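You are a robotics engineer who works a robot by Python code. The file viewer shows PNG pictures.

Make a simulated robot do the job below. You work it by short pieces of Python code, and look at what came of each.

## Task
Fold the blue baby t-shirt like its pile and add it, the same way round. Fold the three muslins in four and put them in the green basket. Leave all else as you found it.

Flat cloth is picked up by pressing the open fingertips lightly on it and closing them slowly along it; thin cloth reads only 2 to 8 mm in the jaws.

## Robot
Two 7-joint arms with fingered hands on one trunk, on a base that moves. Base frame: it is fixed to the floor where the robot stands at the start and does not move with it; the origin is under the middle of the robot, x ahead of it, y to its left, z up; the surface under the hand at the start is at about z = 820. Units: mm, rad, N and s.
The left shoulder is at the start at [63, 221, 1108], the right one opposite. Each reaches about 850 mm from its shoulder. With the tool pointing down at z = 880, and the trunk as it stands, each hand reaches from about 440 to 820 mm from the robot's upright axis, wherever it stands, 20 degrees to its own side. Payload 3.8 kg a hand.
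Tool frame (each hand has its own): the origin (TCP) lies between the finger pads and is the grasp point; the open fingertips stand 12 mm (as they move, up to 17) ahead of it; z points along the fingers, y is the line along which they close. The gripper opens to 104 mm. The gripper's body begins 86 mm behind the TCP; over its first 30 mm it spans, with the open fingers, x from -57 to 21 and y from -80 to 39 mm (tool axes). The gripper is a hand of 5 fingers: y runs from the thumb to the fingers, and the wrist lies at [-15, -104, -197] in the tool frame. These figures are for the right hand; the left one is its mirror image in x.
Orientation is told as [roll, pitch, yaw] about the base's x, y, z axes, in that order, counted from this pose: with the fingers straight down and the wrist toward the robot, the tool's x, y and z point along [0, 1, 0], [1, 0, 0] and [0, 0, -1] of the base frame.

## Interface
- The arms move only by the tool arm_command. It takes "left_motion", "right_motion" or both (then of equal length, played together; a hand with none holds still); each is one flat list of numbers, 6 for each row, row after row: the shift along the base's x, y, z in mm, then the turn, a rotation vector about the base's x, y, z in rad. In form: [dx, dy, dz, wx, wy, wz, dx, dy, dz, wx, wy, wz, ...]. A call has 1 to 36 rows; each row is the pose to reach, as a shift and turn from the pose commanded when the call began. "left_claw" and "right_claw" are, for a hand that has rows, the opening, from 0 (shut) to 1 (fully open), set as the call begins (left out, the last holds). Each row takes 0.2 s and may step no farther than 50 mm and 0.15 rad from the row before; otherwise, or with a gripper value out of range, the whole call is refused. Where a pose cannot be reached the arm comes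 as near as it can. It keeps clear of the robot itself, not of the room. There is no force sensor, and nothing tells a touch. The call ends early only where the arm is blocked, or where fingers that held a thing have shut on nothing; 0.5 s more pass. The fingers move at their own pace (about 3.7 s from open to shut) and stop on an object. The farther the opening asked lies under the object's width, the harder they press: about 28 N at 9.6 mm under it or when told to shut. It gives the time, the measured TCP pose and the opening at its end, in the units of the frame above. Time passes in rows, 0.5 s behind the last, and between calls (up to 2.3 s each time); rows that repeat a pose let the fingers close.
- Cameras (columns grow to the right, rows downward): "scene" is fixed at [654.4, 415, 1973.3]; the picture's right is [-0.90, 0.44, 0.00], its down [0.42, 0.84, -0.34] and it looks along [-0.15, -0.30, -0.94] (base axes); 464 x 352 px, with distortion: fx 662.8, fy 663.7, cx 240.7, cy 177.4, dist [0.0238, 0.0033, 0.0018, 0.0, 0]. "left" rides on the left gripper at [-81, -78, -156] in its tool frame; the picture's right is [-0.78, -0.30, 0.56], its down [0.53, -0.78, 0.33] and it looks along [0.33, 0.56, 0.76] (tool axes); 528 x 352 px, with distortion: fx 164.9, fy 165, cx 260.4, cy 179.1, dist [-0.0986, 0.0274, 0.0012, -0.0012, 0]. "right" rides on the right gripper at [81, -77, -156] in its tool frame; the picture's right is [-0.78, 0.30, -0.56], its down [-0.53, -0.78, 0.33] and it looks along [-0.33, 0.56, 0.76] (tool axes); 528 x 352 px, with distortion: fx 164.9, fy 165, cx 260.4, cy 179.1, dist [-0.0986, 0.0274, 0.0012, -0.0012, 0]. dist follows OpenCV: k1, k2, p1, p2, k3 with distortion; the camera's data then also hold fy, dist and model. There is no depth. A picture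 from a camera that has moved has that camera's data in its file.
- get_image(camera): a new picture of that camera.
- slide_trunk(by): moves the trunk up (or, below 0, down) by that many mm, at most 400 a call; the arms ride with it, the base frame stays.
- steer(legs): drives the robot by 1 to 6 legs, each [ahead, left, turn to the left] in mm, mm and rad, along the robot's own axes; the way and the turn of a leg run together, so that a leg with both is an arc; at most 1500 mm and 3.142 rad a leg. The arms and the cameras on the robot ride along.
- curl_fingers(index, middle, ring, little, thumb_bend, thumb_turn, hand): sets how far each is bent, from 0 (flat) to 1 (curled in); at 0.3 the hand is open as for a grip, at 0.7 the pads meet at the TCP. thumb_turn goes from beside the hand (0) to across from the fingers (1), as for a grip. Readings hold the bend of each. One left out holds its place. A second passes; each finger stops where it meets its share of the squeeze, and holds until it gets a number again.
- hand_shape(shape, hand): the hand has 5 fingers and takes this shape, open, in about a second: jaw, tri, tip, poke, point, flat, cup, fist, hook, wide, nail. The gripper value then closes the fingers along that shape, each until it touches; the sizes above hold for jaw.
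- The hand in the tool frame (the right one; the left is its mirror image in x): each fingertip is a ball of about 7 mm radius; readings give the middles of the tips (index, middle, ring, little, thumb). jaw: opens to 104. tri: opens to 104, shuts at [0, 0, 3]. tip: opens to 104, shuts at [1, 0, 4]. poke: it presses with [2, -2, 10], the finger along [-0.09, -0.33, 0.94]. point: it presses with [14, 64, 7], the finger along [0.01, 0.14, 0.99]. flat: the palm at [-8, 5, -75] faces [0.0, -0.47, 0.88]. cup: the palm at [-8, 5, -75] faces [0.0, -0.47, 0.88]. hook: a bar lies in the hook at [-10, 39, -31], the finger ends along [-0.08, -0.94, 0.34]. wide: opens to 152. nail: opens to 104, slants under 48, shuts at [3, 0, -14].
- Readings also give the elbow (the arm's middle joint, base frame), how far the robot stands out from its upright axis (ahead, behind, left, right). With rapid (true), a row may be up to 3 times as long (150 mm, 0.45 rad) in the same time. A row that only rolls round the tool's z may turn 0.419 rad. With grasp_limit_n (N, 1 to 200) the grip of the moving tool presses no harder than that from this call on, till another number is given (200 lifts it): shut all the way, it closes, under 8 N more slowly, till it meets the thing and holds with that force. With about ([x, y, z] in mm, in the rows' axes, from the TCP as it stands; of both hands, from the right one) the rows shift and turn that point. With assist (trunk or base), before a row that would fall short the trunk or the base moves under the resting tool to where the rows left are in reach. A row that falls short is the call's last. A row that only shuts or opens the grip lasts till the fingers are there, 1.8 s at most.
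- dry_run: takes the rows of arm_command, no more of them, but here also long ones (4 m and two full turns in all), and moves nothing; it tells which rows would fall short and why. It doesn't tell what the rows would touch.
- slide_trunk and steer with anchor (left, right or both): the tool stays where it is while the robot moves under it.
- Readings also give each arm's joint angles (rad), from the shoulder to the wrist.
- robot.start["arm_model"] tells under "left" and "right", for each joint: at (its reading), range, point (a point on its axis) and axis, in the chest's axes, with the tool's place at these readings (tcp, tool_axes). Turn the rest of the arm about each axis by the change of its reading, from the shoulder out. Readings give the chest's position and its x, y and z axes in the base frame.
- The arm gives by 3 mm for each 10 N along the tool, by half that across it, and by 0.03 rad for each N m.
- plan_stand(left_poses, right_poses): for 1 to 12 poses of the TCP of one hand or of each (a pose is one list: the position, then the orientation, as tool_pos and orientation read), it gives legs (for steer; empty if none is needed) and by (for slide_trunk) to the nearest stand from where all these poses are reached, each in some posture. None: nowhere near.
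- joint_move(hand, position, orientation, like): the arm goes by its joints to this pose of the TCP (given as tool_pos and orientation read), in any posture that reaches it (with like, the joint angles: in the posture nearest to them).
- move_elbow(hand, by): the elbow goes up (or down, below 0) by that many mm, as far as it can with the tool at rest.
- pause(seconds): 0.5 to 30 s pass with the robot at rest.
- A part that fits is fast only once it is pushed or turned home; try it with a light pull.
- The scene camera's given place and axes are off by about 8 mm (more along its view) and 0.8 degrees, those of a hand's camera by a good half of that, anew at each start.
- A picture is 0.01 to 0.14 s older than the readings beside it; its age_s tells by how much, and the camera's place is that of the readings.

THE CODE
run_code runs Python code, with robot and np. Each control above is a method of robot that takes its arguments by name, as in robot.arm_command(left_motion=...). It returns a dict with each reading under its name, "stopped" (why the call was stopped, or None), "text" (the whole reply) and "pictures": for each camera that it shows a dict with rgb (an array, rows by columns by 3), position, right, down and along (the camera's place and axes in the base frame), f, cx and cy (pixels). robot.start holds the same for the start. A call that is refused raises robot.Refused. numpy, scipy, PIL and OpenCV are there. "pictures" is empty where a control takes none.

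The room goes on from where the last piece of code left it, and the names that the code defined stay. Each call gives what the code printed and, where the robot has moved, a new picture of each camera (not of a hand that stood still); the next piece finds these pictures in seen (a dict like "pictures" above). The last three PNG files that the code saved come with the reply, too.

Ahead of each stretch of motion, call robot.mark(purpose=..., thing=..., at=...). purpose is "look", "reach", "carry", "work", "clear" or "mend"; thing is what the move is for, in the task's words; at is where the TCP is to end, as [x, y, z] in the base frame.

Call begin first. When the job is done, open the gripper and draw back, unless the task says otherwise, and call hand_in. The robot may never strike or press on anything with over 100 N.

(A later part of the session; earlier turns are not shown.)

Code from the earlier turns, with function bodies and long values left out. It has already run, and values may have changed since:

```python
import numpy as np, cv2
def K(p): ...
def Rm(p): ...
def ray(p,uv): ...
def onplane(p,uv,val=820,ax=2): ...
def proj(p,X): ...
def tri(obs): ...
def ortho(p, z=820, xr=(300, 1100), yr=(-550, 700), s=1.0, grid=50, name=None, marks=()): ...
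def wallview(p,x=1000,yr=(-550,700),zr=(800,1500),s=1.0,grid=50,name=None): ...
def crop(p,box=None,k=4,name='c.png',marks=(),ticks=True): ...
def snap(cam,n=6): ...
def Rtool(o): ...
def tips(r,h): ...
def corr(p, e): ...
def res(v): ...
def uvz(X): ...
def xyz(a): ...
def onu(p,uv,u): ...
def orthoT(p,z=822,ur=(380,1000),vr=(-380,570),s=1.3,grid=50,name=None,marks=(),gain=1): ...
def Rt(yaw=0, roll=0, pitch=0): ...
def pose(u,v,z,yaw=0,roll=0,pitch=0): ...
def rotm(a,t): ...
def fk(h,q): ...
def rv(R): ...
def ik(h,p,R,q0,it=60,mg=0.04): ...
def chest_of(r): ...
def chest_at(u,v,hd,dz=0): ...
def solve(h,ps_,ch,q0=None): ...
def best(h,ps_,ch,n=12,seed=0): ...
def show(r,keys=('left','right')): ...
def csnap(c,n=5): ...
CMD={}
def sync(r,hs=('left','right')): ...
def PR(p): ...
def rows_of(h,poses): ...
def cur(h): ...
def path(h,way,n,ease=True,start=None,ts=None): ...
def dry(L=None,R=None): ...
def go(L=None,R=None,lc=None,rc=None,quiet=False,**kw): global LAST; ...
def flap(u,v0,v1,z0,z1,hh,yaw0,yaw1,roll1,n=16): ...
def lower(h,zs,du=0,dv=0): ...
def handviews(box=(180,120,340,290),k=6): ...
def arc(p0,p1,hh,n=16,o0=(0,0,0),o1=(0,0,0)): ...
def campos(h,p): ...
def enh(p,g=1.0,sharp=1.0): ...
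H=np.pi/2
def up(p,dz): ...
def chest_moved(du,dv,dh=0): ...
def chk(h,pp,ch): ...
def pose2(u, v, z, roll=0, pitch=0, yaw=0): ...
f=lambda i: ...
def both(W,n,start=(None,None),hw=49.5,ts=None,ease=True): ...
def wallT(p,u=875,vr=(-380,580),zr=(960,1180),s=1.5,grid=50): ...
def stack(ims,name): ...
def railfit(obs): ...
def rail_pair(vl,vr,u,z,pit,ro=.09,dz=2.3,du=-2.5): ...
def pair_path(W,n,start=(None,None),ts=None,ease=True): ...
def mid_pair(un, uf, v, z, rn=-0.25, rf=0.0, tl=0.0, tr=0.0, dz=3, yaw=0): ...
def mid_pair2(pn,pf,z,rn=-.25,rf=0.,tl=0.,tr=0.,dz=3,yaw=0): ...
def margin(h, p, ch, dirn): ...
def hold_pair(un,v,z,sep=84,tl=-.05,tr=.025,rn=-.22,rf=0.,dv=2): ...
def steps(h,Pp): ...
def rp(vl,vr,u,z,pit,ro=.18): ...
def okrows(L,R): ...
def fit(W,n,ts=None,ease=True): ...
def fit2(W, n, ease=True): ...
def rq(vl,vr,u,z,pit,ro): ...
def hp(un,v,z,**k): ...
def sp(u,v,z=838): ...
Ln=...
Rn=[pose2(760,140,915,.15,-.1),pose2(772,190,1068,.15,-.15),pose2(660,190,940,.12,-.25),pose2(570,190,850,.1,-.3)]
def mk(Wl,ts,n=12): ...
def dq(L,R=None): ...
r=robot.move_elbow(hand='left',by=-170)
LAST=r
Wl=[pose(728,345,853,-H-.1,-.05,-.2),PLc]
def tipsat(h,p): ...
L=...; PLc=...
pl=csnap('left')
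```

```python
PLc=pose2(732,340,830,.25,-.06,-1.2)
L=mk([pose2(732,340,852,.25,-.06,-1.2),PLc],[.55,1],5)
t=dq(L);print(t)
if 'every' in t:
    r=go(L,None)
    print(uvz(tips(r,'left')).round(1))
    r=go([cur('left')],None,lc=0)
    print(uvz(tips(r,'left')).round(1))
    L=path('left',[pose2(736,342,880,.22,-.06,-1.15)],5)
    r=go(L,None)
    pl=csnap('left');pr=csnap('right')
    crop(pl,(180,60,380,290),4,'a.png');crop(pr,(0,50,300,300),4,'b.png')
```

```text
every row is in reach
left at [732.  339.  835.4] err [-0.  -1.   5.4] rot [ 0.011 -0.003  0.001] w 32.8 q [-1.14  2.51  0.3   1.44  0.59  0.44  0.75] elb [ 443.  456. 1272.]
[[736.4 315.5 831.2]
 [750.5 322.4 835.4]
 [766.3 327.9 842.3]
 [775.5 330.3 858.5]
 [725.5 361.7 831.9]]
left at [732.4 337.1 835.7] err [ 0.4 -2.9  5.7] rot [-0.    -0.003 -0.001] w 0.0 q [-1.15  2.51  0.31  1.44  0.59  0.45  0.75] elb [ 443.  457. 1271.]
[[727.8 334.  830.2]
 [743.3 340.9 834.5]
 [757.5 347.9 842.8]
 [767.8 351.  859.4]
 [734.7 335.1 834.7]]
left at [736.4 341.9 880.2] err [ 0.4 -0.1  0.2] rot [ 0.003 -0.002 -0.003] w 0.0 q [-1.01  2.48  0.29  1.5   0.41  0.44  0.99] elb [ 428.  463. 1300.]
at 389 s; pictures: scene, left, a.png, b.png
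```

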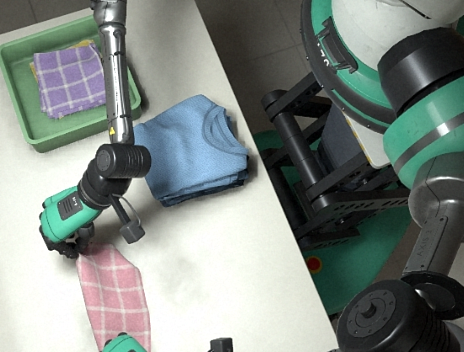

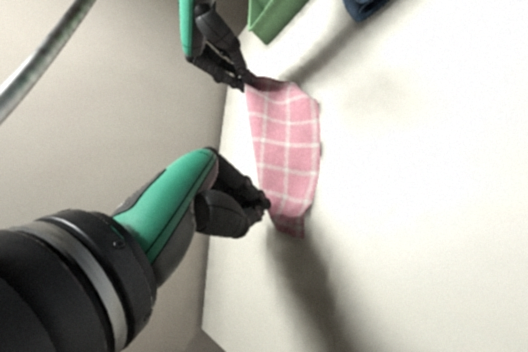

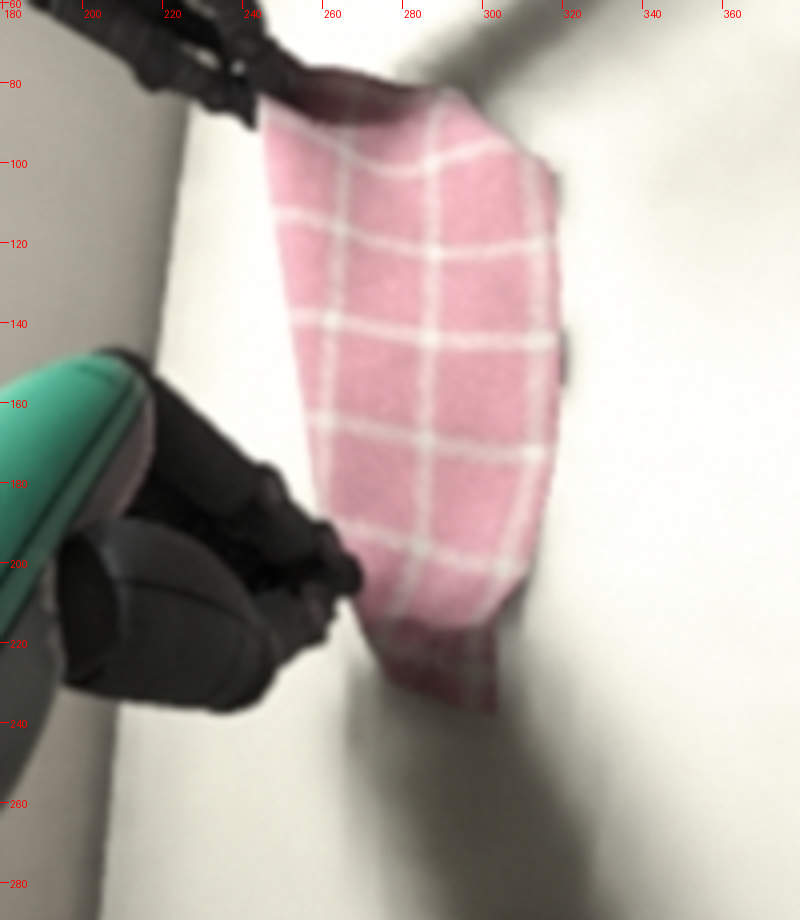

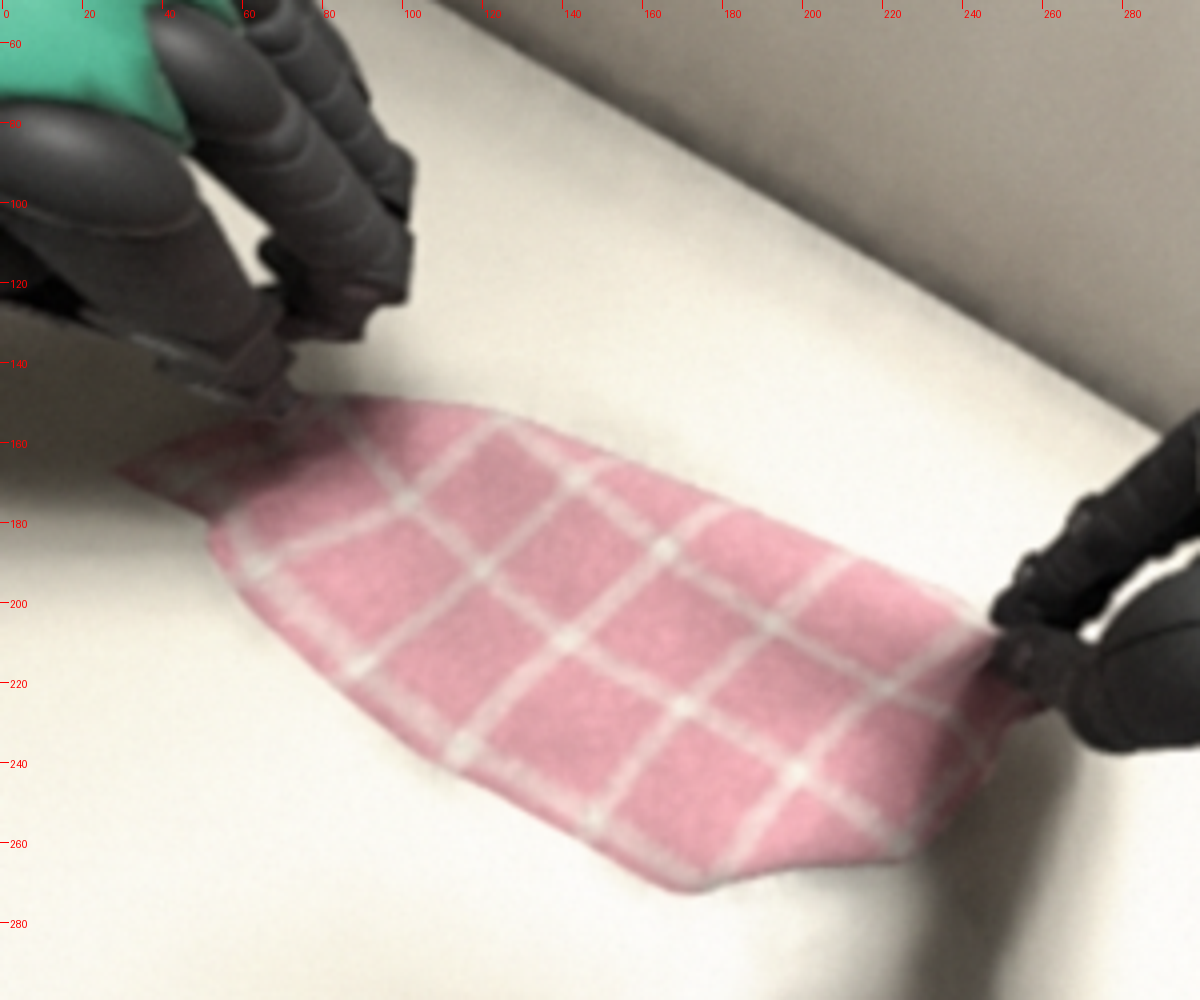

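```python
orthoT(pl,826,(650,830),(230,420),s=5,grid=25,name='a.png',gain=1.3)
orthoT(pr,822,(650,830),(230,420),s=5,grid=25,name='b.png',gain=1.3)
for nm,a,b in (('corner',(303,237),(27,166)),('x21',(285,197),(101,174)),('x20',(306,201),(64,192)),('x31',(286,169),(120,192)),('x30',(313,173),(88,216))):
    X=tri([(pl,a),(pr,b)]); print(nm,uvz(X[0]).round(),np.round(X[1],1))
print(LAST['left_fingertips'])
```

```text
corner [716. 373. 825.] [0.9 0.9]
x21 [740. 318. 827.] [0.2 0.2]
x20 [706. 329. 827.] [0.4 0.4]
x31 [728. 282. 838.] [0.8 0.8]
x30 [694. 294. 826.] [0.4 0.4]
[[-8.1, 4.1, 5.3], [11.9, 2.2, 3.1], [28.3, 3.4, 0.1], [41.7, 4.6, -12.5], [0.2, -0.7, -0.7]]
at 389 s; pictures: a.png, b.png
```

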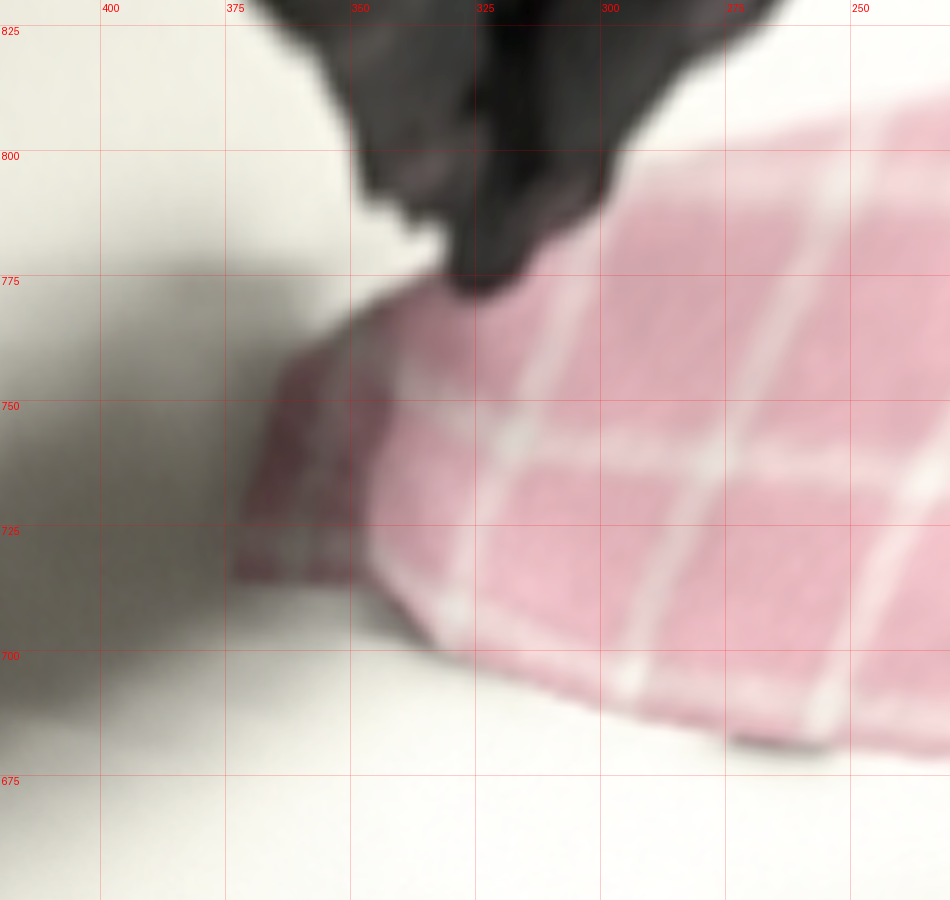

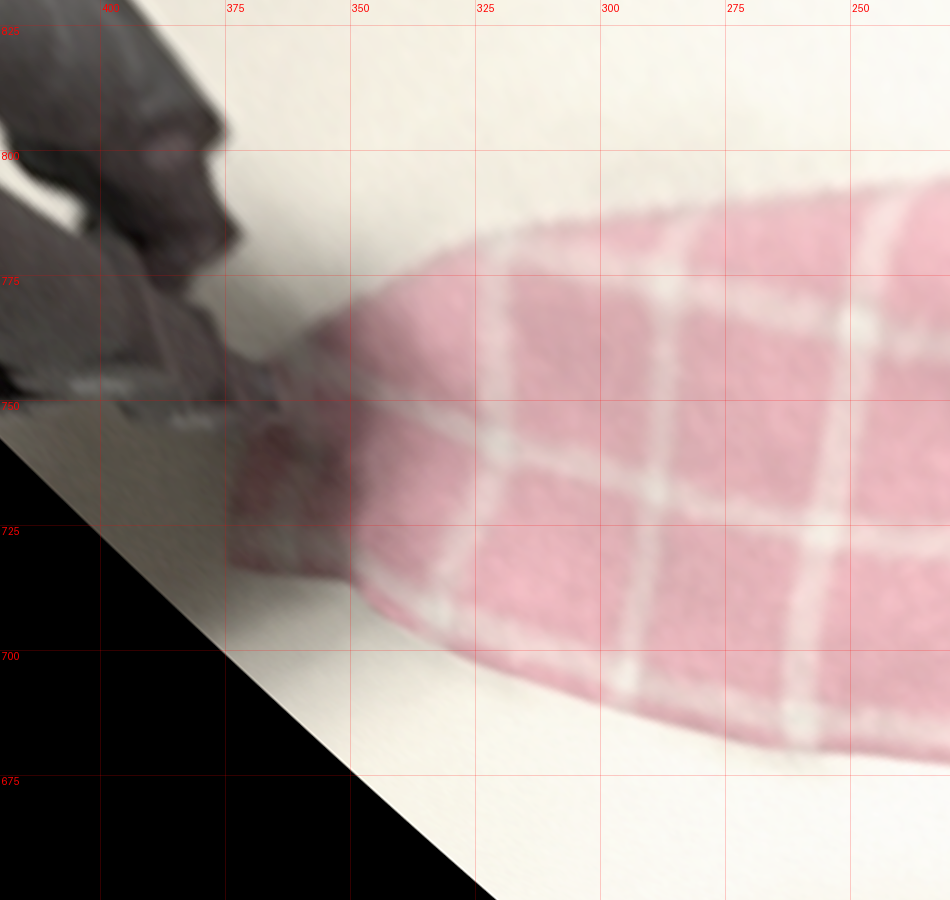

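```python
PLc=pose2(732,339,830.5,.08,-.1,-1.2)
L=path('left',[pose2(732,339,858,.1,-.1,-1.2),PLc],8,ts=[.62,1])
R=path('right',[pose2(756,150,872,.15,-.1)],8)
t=dq(L,R);print(t)
if 'every' in t:
    r=go(L,R,lc=.3)
    print(uvz(tips(r,'left')).round(1))
    o=handviews()
    crop(o['right'],(0,80,180,260),5,'b.png')
```

```text
left hand would fall short: row 6, 7, 8 (row 6: joint 1, 2 at its end (1 is at the shoulder); short by 3.0 mm and 0.0 rad; another posture of the arm reaches the last pos
at 389 s; pictures: scene
```

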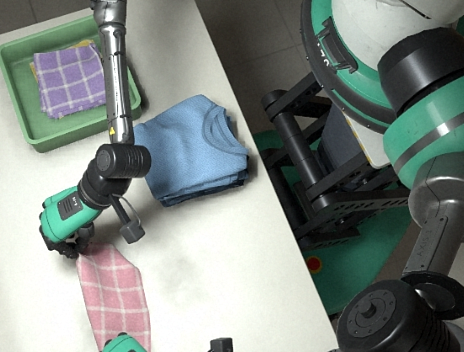

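```python
for yaw,ro in ((-1.1,.1),(-1.0,.08),(-.9,.08),(-.8,.05),(-1.15,.15)):
    PLc=pose2(733,339,830,ro,-.1,yaw)
    L=path('left',[pose2(733,339,858,ro,-.1,yaw),PLc],8,ts=[.62,1])
    print(yaw,ro,dq(L))
Lrest=[pose2(735,345,900,.08,-.1,-.9),pose2(770,400,1068,0,-.1,-.7),pose2(660,400,940,0,-.15,-.6),pose2(570,400,850,0,-.2,-.6),pose2(620,390,880,0,-.1,-.5),pose2(660,375,832,0,-.06,-.45),rp(406,200,715,985,-.3,.09)[0],rp(406,199,564,842,-.47,.09)[0],rp(404,202,530,868,-.45,.09)[0],pose(540,385,897,-.7,0,-.35),hp(561,306,870)[0],hp(561,306,830)[0],hp(563,305,950)[0],hp(655,150,1010)[0],hp(655,-20,960)[0],hp(635,-241,875,tl=-.13)[0]]
print(robot.dry_run(left_motion=rows_of('left',Lrest))['text'])
```

```text
-1.1 0.1 left hand would fall short: row 8 (row 8: joint 1, 2 at its end (1 is at the shoulder); short by 8.0 mm and 0.0 rad; another posture of the arm reaches the last pose; wit
-1.0 0.08 every row is in reach
-0.9 0.08 every row is in reach
-0.8 0.05 every row is in reach
-1.15 0.15 left hand would fall short: row 8 (row 8: joint 1, 2 at its end (1 is at the shoulder); short by 6.0 mm and 0.0 rad; another posture of the arm reaches the last pose; wit
left hand would fall short: row 11, 12, 13, 14, 15, 16 (row 11: joint 2, 7 at its end (1 is at the shoulder); short by 33.0 mm and 0.349 rad; another posture of the arm reaches the last pose; with assist the robot looks for a place from which the rows are in reach)
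left fingertips at the last pose, as now bent (base frame): [[603.0, -304.0, 872.0], [622.0, -302.0, 877.0], [637.0, -305.0, 884.0], [648.0, -305.0, 900.0], [611.0, -300.0, 878.0]]
at 389 s; pictures: scene
```

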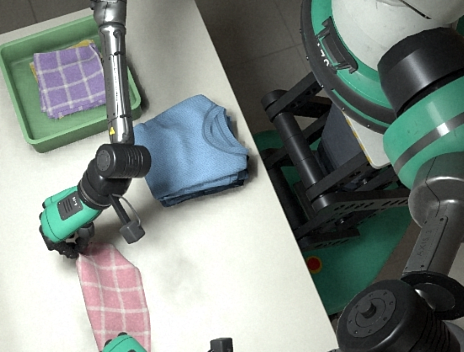

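```python
ch=chest_of(LAST);cp,cR=ch
def sweep(q0,q1):
    T=[];C=[]
    for s in np.linspace(0,1,21):
        t,R_,P,_=fk('left',np.array(q0)*(1-s)+np.array(q1)*s); T.append(uvz(cR@t+cp)); C.append(uvz(cR@(t+R_@np.array([-81,-78,-156]))+cp))
    return np.array(T),np.array(C)
qn=np.array(LAST['left_joint angles'])
for st in (pose2(700,420,950,.1,-.1,-1.1),pose2(640,450,980,.1,-.1,-1.1)):
    qs,e,_=solve('left',st,ch,qn)
    print('start',qs.round(2),round(e,1))
    for en in (pose(715,385,930,-H-.1,-.05,-.05),pose(680,430,960,-H,-.05,-.05)):
        for like in ([1.1,1.2,-1.3,1.7,1.6,-.7,-1.0],[.4,1.3,-.8,1.8,-1.3,.8,1.7],[1.9,1.0,-2.4,1.6,2.5,-.5,-1.0],[.2,1.4,-.3,1.7,-1.2,.9,1.5]):
            qe,e,P=solve('left',en,ch,np.array(like))
            T,C=sweep(qs,qe)
            print('  ',qe.round(2),round(e,1),'elb',P[3].round(),'tcp min',T.min(0).round(),'max',T.max(0).round(),'dq',np.abs(qe-qs).max().round(2))
```

```text
start [-0.75  2.4   0.05  1.48  0.35  0.75  1.13] 0.0
   [ 1.28  0.88 -1.23  1.05  2.04 -1.49 -1.66] 0.0 elb [ 402.  496. 1151.] tcp min [597. 385. 835.] max [ 749.  842. 1068.] dq 2.79
   [ 1.07  0.79 -0.8   1.05 -1.39  1.63  1.53] 0.0 elb [ 402.  481. 1112.] tcp min [594. 385. 899.] max [ 715.  599. 1013.] dq 1.82
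   [ 1.75  0.85 -2.09  1.06  2.59 -1.29 -1.84] 0.1 elb [ 417.  493. 1223.] tcp min [557. 385. 778.] max [ 733.  842. 1048.] dq 2.98
   [ 1.    0.74 -0.64  1.05 -1.5   1.69  1.54] 0.0 elb [ 403.  472. 1098.] tcp min [596. 385. 900.] max [ 715.  594. 1014.] dq 1.85
   [ 1.26  1.08 -1.19  1.22  2.09 -1.48 -1.58] 0.2 elb [ 356.  531. 1166.] tcp min [602. 420. 886.] max [ 752.  825. 1079.] dq 2.71
   [ 0.98  0.98 -0.72  1.22 -1.3   1.63  1.62] 0.3 elb [ 358.  518. 1123.] tcp min [592. 420. 942.] max [ 700.  577. 1019.] dq 1.74
   [ 1.89  1.05 -2.15  1.22  2.55 -1.28 -1.77] 0.0 elb [ 368.  528. 1240.] tcp min [560. 420. 826.] max [ 733.  837. 1064.] dq 2.9
   [ 0.9   0.92 -0.55  1.22 -1.41  1.69  1.64] 0.2 elb [ 361.  509. 1106.] tcp min [594. 420. 943.] max [ 700.  569. 1019.] dq 1.75
start [-0.45  2.31 -0.19  1.67  0.26  0.78  1.12] 0.0
   [ 1.28  0.88 -1.23  1.05  2.04 -1.49 -1.66] 0.0 elb [ 402.  496. 1151.] tcp min [635. 385. 846.] max [ 715.  789. 1050.] dq 2.78
   [ 1.07  0.79 -0.8   1.05 -1.39  1.63  1.53] 0.0 elb [ 402.  481. 1112.] tcp min [598. 385. 910.] max [ 715.  553. 1008.] dq 1.64
   [ 1.75  0.85 -2.09  1.06  2.59 -1.29 -1.84] 0.1 elb [ 417.  493. 1223.] tcp min [598. 385. 788.] max [ 715.  779. 1029.] dq 2.97
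   [ 1.    0.74 -0.64  1.05 -1.5   1.69  1.54] 0.0 elb [ 403.  472. 1098.] tcp min [601. 385. 912.] max [ 715.  548. 1009.] dq 1.76
   [ 1.26  1.08 -1.19  1.22  2.09 -1.48 -1.58] 0.2 elb [ 356.  531. 1166.] tcp min [631. 430. 893.] max [ 708.  777. 1062.] dq 2.7
   [ 0.98  0.98 -0.72  1.22 -1.3   1.63  1.62] 0.3 elb [ 358.  518. 1123.] tcp min [593. 430. 948.] max [ 680.  536. 1013.] dq 1.56
   [ 1.89  1.05 -2.15  1.22  2.55 -1.28 -1.77] 0.0 elb [ 368.  528. 1240.] tcp min [595. 430. 833.] max [ 680.  778. 1043.] dq 2.89
   [ 0.9   0.92 -0.55  1.22 -1.41  1.69  1.64] 0.2 elb [ 361.  509. 1106.] tcp min [595. 430. 950.] max [ 680.  529. 1014.] dq 1.66
at 389 s; pictures: none, as the robot has not moved
```

```python
for en in (pose(727,350,895,-H-.1,-.08,-.08),pose(727,350,915,-H-.1,-.08,-.08)):
    qe,e,P=solve('left',en,ch,np.array([.4,1.3,-.8,1.8,-1.3,.8,1.7]))
    T,C=sweep(qn,qe)
    print(qe.round(2),round(e,1)); print(T[::2].round().tolist()); print(C[::2].round().tolist())
print(campos('right',cur('right')))
```

```text
[ 1.02  0.72 -0.81  1.04 -1.39  1.53  1.51] 0.0
[[736.0, 342.0, 881.0], [743.0, 447.0, 946.0], [719.0, 534.0, 988.0], [682.0, 594.0, 1000.0], [645.0, 625.0, 984.0], [622.0, 624.0, 950.0], [619.0, 595.0, 911.0], [634.0, 544.0, 879.0], [661.0, 480.0, 864.0], [693.0, 412.0, 869.0], [727.0, 350.0, 895.0]]
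[[598.0, 374.0, 1010.0], [590.0, 466.0, 1061.0], [559.0, 542.0, 1094.0], [519.0, 597.0, 1103.0], [483.0, 630.0, 1088.0], [463.0, 640.0, 1057.0], [466.0, 630.0, 1023.0], [492.0, 602.0, 995.0], [535.0, 561.0, 985.0], [589.0, 508.0, 998.0], [642.0, 447.0, 1037.0]]
[ 1.04  0.74 -0.8   1.07 -1.39  1.55  1.54] 0.0
[[736.0, 342.0, 881.0], [743.0, 445.0, 947.0], [719.0, 529.0, 990.0], [682.0, 587.0, 1004.0], [647.0, 617.0, 990.0], [625.0, 616.0, 959.0], [622.0, 587.0, 923.0], [636.0, 538.0, 894.0], [663.0, 475.0, 881.0], [694.0, 410.0, 888.0], [727.0, 350.0, 915.0]]
[[598.0, 374.0, 1010.0], [590.0, 464.0, 1063.0], [560.0, 538.0, 1097.0], [520.0, 593.0, 1107.0], [485.0, 625.0, 1094.0], [466.0, 636.0, 1066.0], [469.0, 626.0, 1033.0], [495.0, 600.0, 1009.0], [538.0, 559.0, 1001.0], [590.0, 508.0, 1016.0], [642.0, 447.0, 1057.0]]
[ 662.782  192.778 1052.735]
at 389 s; pictures: none, as the robot has not moved
```

```python
en=pose(680,440,925,-H,-.08,-.1)
qe,e,P=solve('left',en,ch,np.array([.4,1.3,-.8,1.8,-1.3,.8,1.7]))
T,C=sweep(qn,qe);print(qe.round(2),T[::2].round().tolist())
robot.mark(purpose='mend',thing='pink muslin',at=[float(x) for x in en[:3]])
try:
    r=robot.joint_move(hand='left',position=en[:3],orientation=en[3:],like=[float(x) for x in qe]);LAST=r;sync(r,('left',));show(r)
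except robot.Refused as ex: print('refused',ex)
```

```text
[ 0.91  0.99 -0.72  1.19 -1.26  1.54  1.51] [[736.0, 342.0, 881.0], [742.0, 430.0, 943.0], [723.0, 504.0, 988.0], [692.0, 559.0, 1010.0], [658.0, 594.0, 1010.0], [631.0, 606.0, 993.0], [616.0, 596.0, 967.0], [617.0, 570.0, 940.0], [630.0, 530.0, 921.0], [652.0, 485.0, 915.0], [680.0, 440.0, 925.0]]
t 392.5 stopped None
left [679.8 439.8 924.6] [ 0.099 -0.075 -1.665] w 0.0 q [ 0.9   0.99 -0.7   1.19 -1.28  1.55  1.51] elb [ 348.  519. 1113.]
right [757.4 135.5 894.4] [ 0.15  -0.103 -0.091] w 0.0 q [ 1.47  0.31 -1.76  1.54  0.62 -1.1   1.66] elb [ 528. -209. 1160.]
at 392 s; pictures: scene, left
```

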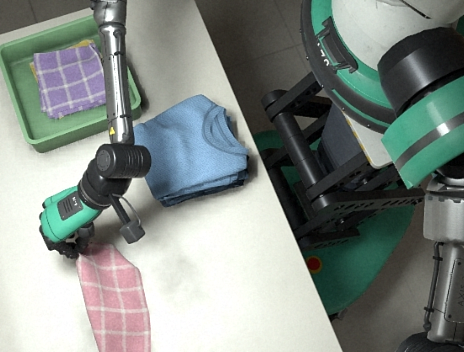

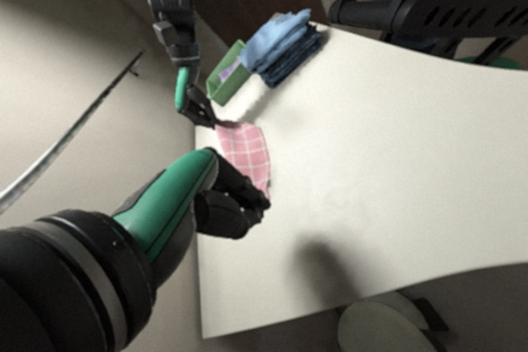

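```python
YW=-H-.15
PLc=pose2(724,339,831.5,.05,-.08,YW)
robot.mark(purpose='mend',thing='pink muslin',at=[float(x) for x in PLc[:3]])
L=path('left',[pose2(718,352,872,.06,-.08,YW),pose2(724,339,850,.05,-.08,YW),PLc],11,ts=[.55,.78,1])
R=path('right',[pose2(756,150,872,.15,-.1)],11)
Lrest=[pose2(735,345,900,.05,-.1,-1.6),pose2(770,400,1068,0.05,-.1,-1.3),pose2(660,400,940,.1,-.1,-1.2),pose2(570,400,850,.1,-.1,-1.1),pose2(620,390,880,0.05,-.1,-.7),pose2(660,375,832,0.03,-.06,-.45),pose2(715,406,985,0,-.3,-.2),pose2(564,406,844,-.05,-.47,-.1),pose2(530,404,870,-.05,-.45,-.1),pose(540,385,897,-.7,0,-.35),hp(561,306,870)[0],hp(561,306,830)[0],hp(563,305,950)[0],hp(655,150,1010)[0],hp(655,-20,960)[0],hp(635,-241,875,tl=-.13)[0]]
print(dq(L+Lrest))
t=dq(L,R);print(t)
if 'every' in t:
    r=go(L,R,lc=.3)
    print(uvz(tips(r,'left')).round(1))
    o=handviews()
    crop(o['right'],(0,80,180,260),5,'b.png')
```

```text
left hand would fall short: row 25, 26, 27 (row 25: the arm would meet the other arm; short by 31.0 mm and 0.0 rad; another posture of the arm reaches the last pose; with
every row is in reach
left at [724.5 339.8 839.1] err [0.5 0.8 7.6] rot [ 0.    -0.007  0.003] w 29.0 q [ 1.02  0.61 -0.86  0.84 -1.42  1.52  1.36] elb [ 422.  440. 1083.]
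right at [755.9 148.9 871.8] err [-0.1 -1.1 -0.2] rot [-0.    -0.004  0.001] w 0.0 q [ 1.42  0.26 -1.77  1.47  0.58 -1.08  1.67] elb [ 527. -192. 1146.]
[[715.6 317.3 836. ]
 [732.4 315.6 837.2]
 [748.9 313.4 843. ]
 [761.9 310.5 855.5]
 [728.2 361.8 834.4]]
at 396 s; pictures: scene, right, left, a.png, b.png
```

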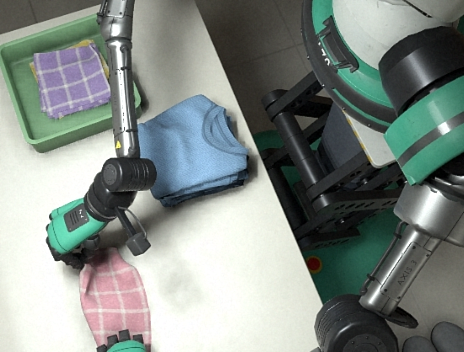

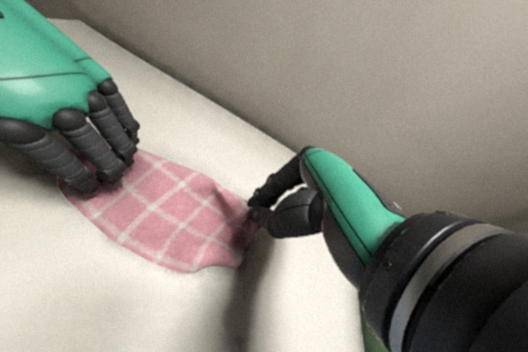

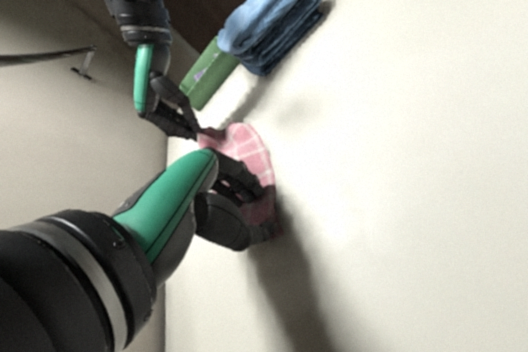

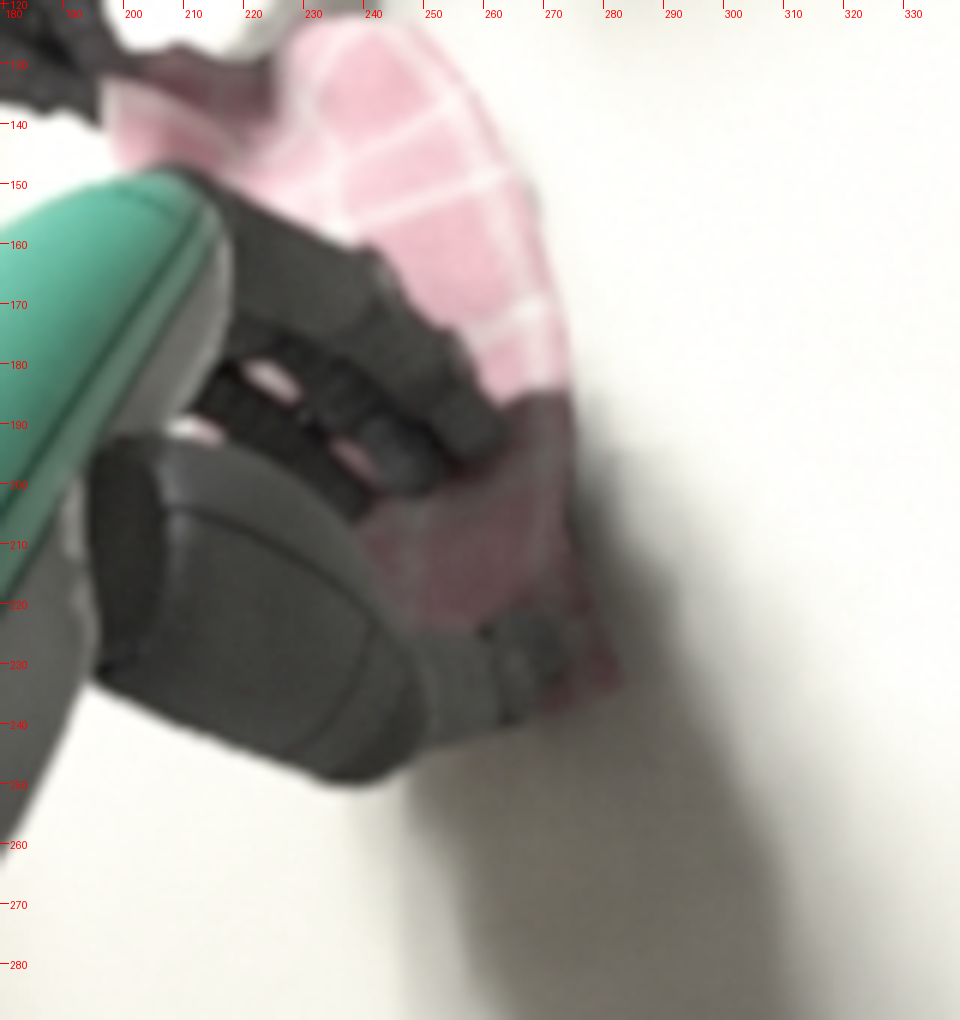

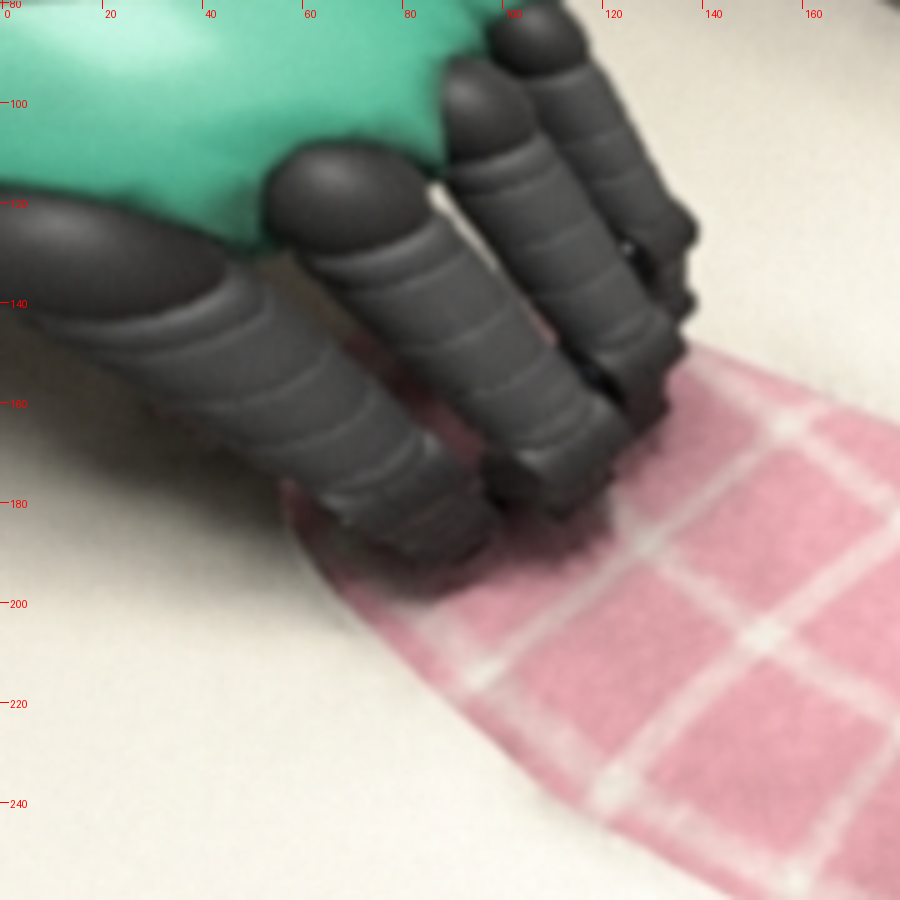

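```python
p=pose2(724,339,834.5,.04,-.055,YW)
r=go([p]*8,None,lc=0)
print(uvz(tips(r,'left')).round(1))
L=path('left',[pose2(728,340,880,.05,-.08,YW+.05)],5)
r=go(L,None)
pl=csnap('left');pr=csnap('right')
crop(pl,(180,60,380,290),4,'a.png');crop(pr,(0,50,300,300),4,'b.png')
```

```text
left at [724.7 338.4 836.8] err [ 0.7 -0.6  2.3] rot [-0.004 -0.001  0.003] w 0.0 q [ 1.02  0.61 -0.87  0.85 -1.44  1.52  1.38] elb [ 423.  439. 1083.]
[[718.2 339.  833.4]
 [734.  332.9 833.9]
 [752.1 334.8 838.4]
 [765.3 331.1 850.8]
 [725.7 337.3 836.5]]
left at [728.4 340.7 880.8] err [0.4 0.7 0.8] rot [ 0.001  0.003 -0.002] w 0.0 q [ 1.04  0.67 -0.84  0.96 -1.4   1.54  1.49] elb [ 417.  454. 1094.]
at 400 s; pictures: scene, left, a.png, b.png
```

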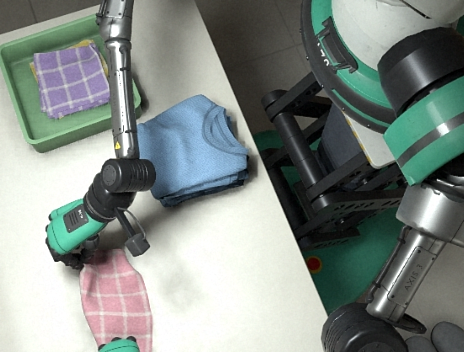

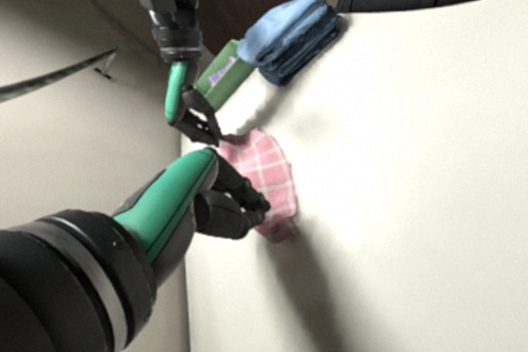

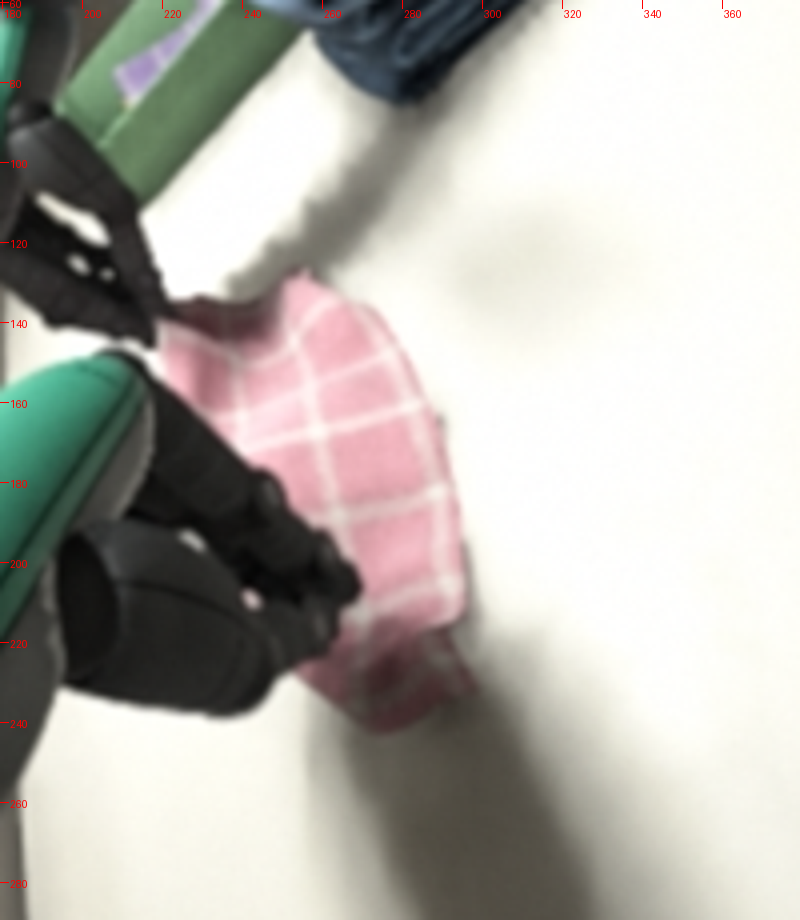

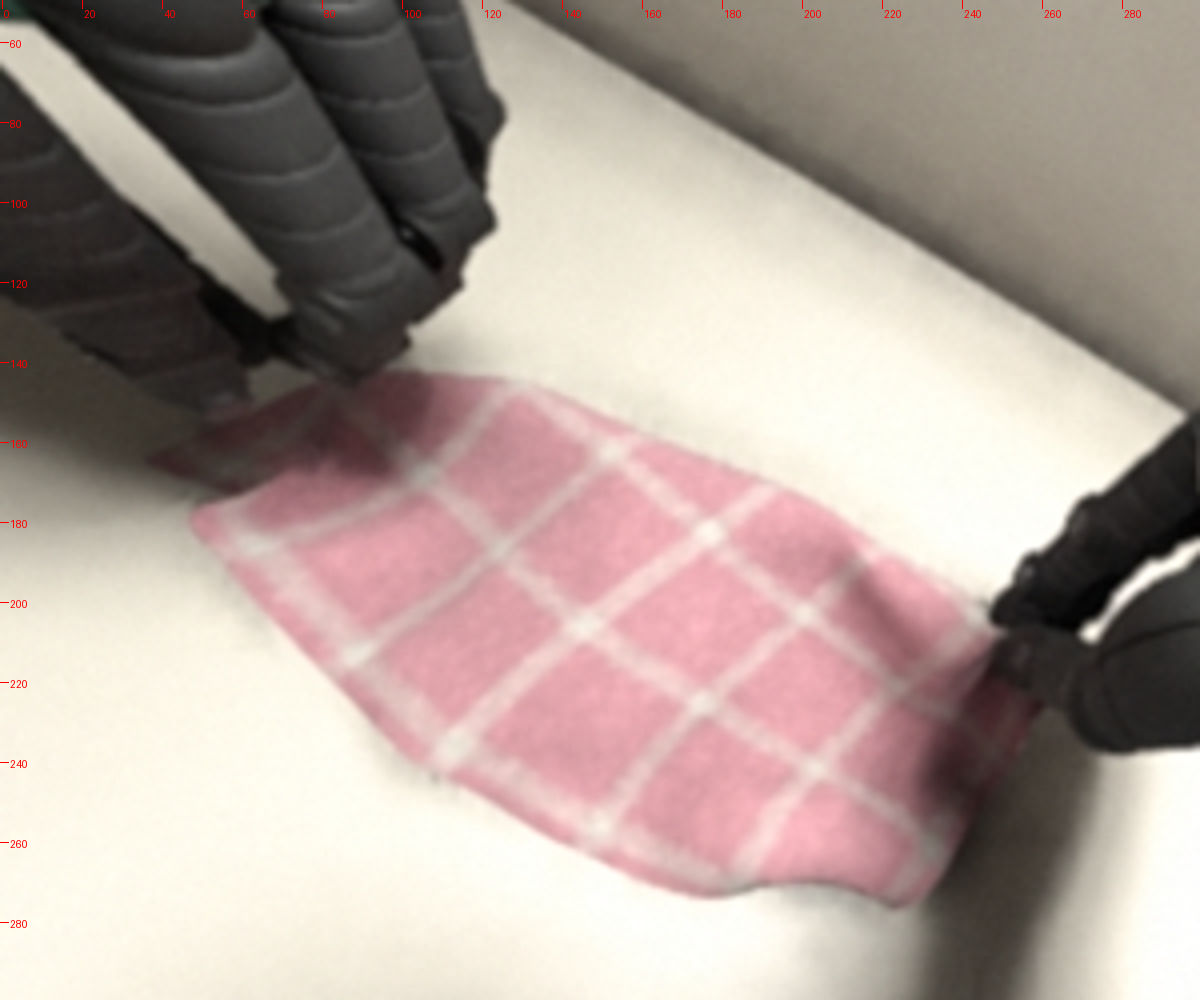

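```python
orthoT(pl,828,(650,830),(230,420),s=5,grid=25,name='a.png',gain=1.3)
orthoT(pr,822,(650,830),(230,420),s=5,grid=25,name='b.png',gain=1.3)
crop(enh(pl,.55),(240,170,320,255),11,'c.png')
for nm,a,b in (('corner',(299,232),(36,164)),('x21',(269,213),(106,168)),('x20',(292,205),(62,185)),('x31',(263,188),(124,188)),('x30',(290,182),(88,213)),('hump',(294,214),(47,178))):
    X=tri([(pl,a),(pr,b)]); print(nm,uvz(X[0]).round(),np.round(X[1],1))
```

```text
corner [717. 368. 823.] [0.9 0.9]
x21 [743. 321. 827.] [2. 2.]
x20 [706. 334. 829.] [0.6 0.6]
x31 [728. 287. 838.] [3.1 3.1]
x30 [693. 300. 825.] [0.6 0.6]
hump [708. 347. 830.] [1.9 1.9]
at 400 s; pictures: a.png, b.png, c.png
```

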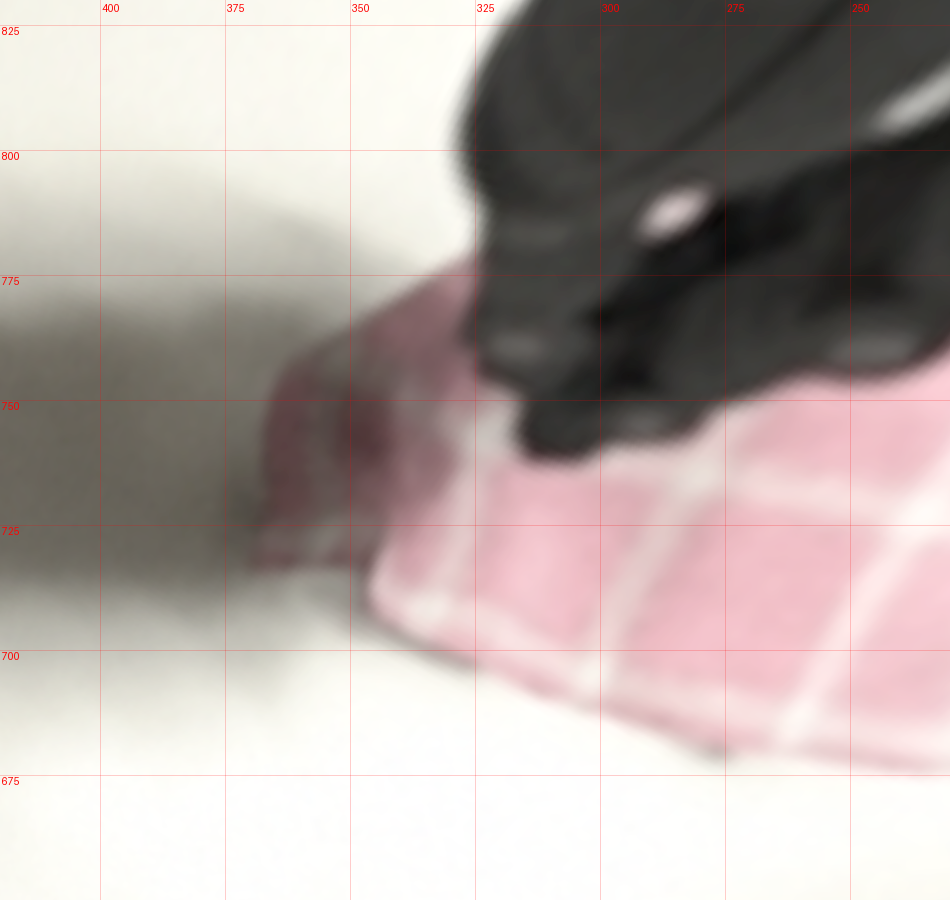

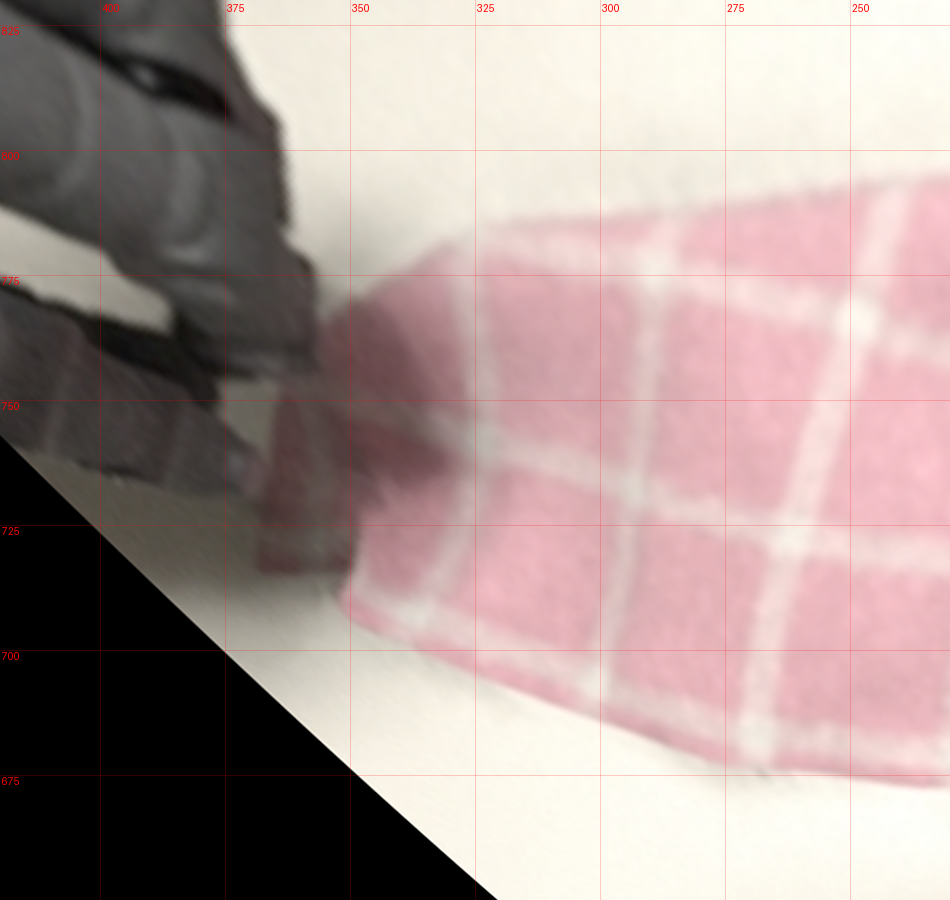

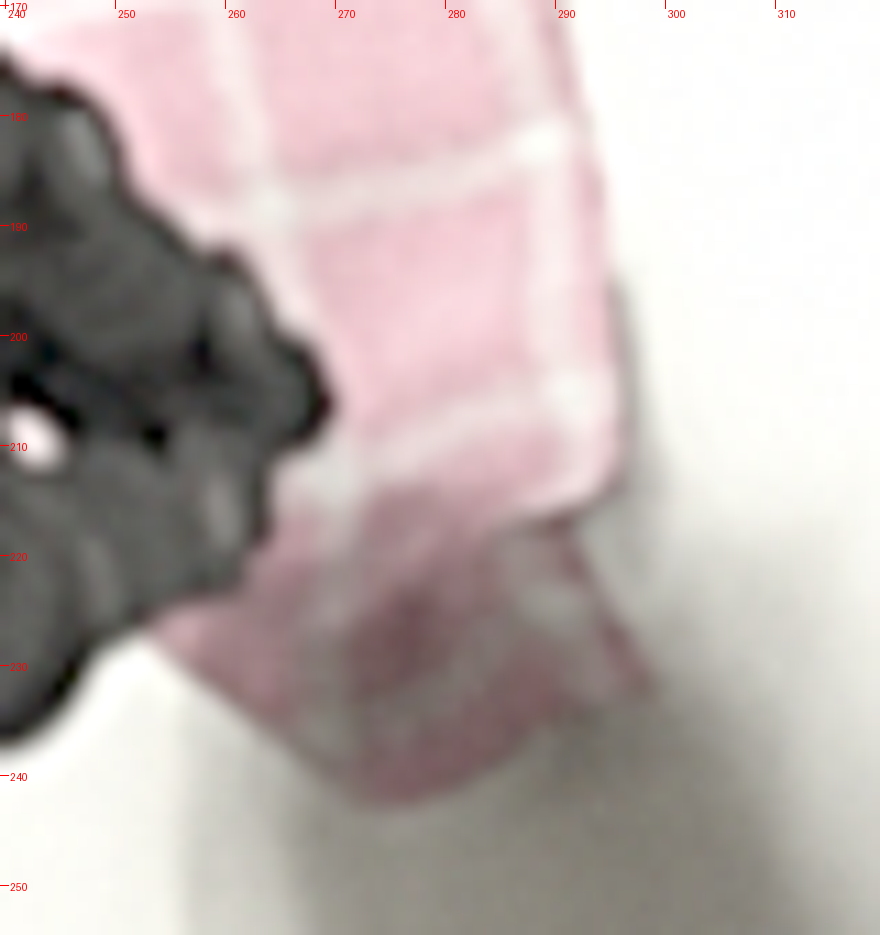

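```python
YW=-H-.3
PLc=pose2(717,331,832,.0,-.04,YW)
L=path('left',[pose2(719,333,862,.01,-.045,YW),PLc],10,ts=[.7,1])
t=dq(L);print(t)
if 'every' in t:
    r=go(L,None,lc=.45)
    print(uvz(tips(r,'left')).round(1))
    p1=csnap('left')
    r=go([cur('left')],None,lc=.2)
    print(uvz(tips(r,'left')).round(1))
    p2=csnap('left');pr=csnap('right')
    crop(enh(p1,.55),(220,160,310,260),9,'a.png');crop(enh(p2,.55),(220,160,310,260),9,'b.png');crop(enh(pr,.7),(0,120,160,260),6,'c.png')
```

```text
every row is in reach
left at [717.7 331.3 837.5] err [0.7 0.3 5.5] rot [ 0.001 -0.003  0.001] w 47.9 q [ 1.09  0.53 -0.94  0.74 -1.46  1.62  1.27] elb [ 442.  420. 1092.]
[[702.9 302.9 834.7]
 [719.2 298.3 835.3]
 [736.  293.2 839.4]
 [749.  287.6 850.6]
 [726.6 361.  834. ]]
left at [717.8 330.3 835.1] err [ 0.8 -0.7  3.1] rot [-0.005  0.001 -0.001] w 17.1 q [ 1.09  0.53 -0.94  0.73 -1.46  1.63  1.26] elb [ 443.  418. 1091.]
[[708.7 321.4 833.2]
 [724.1 315.  833.5]
 [741.  310.7 836.1]
 [754.5 306.1 847.7]
 [718.  334.4 835.7]]
at 404 s; pictures: scene, left, a.png, b.png, c.png
```

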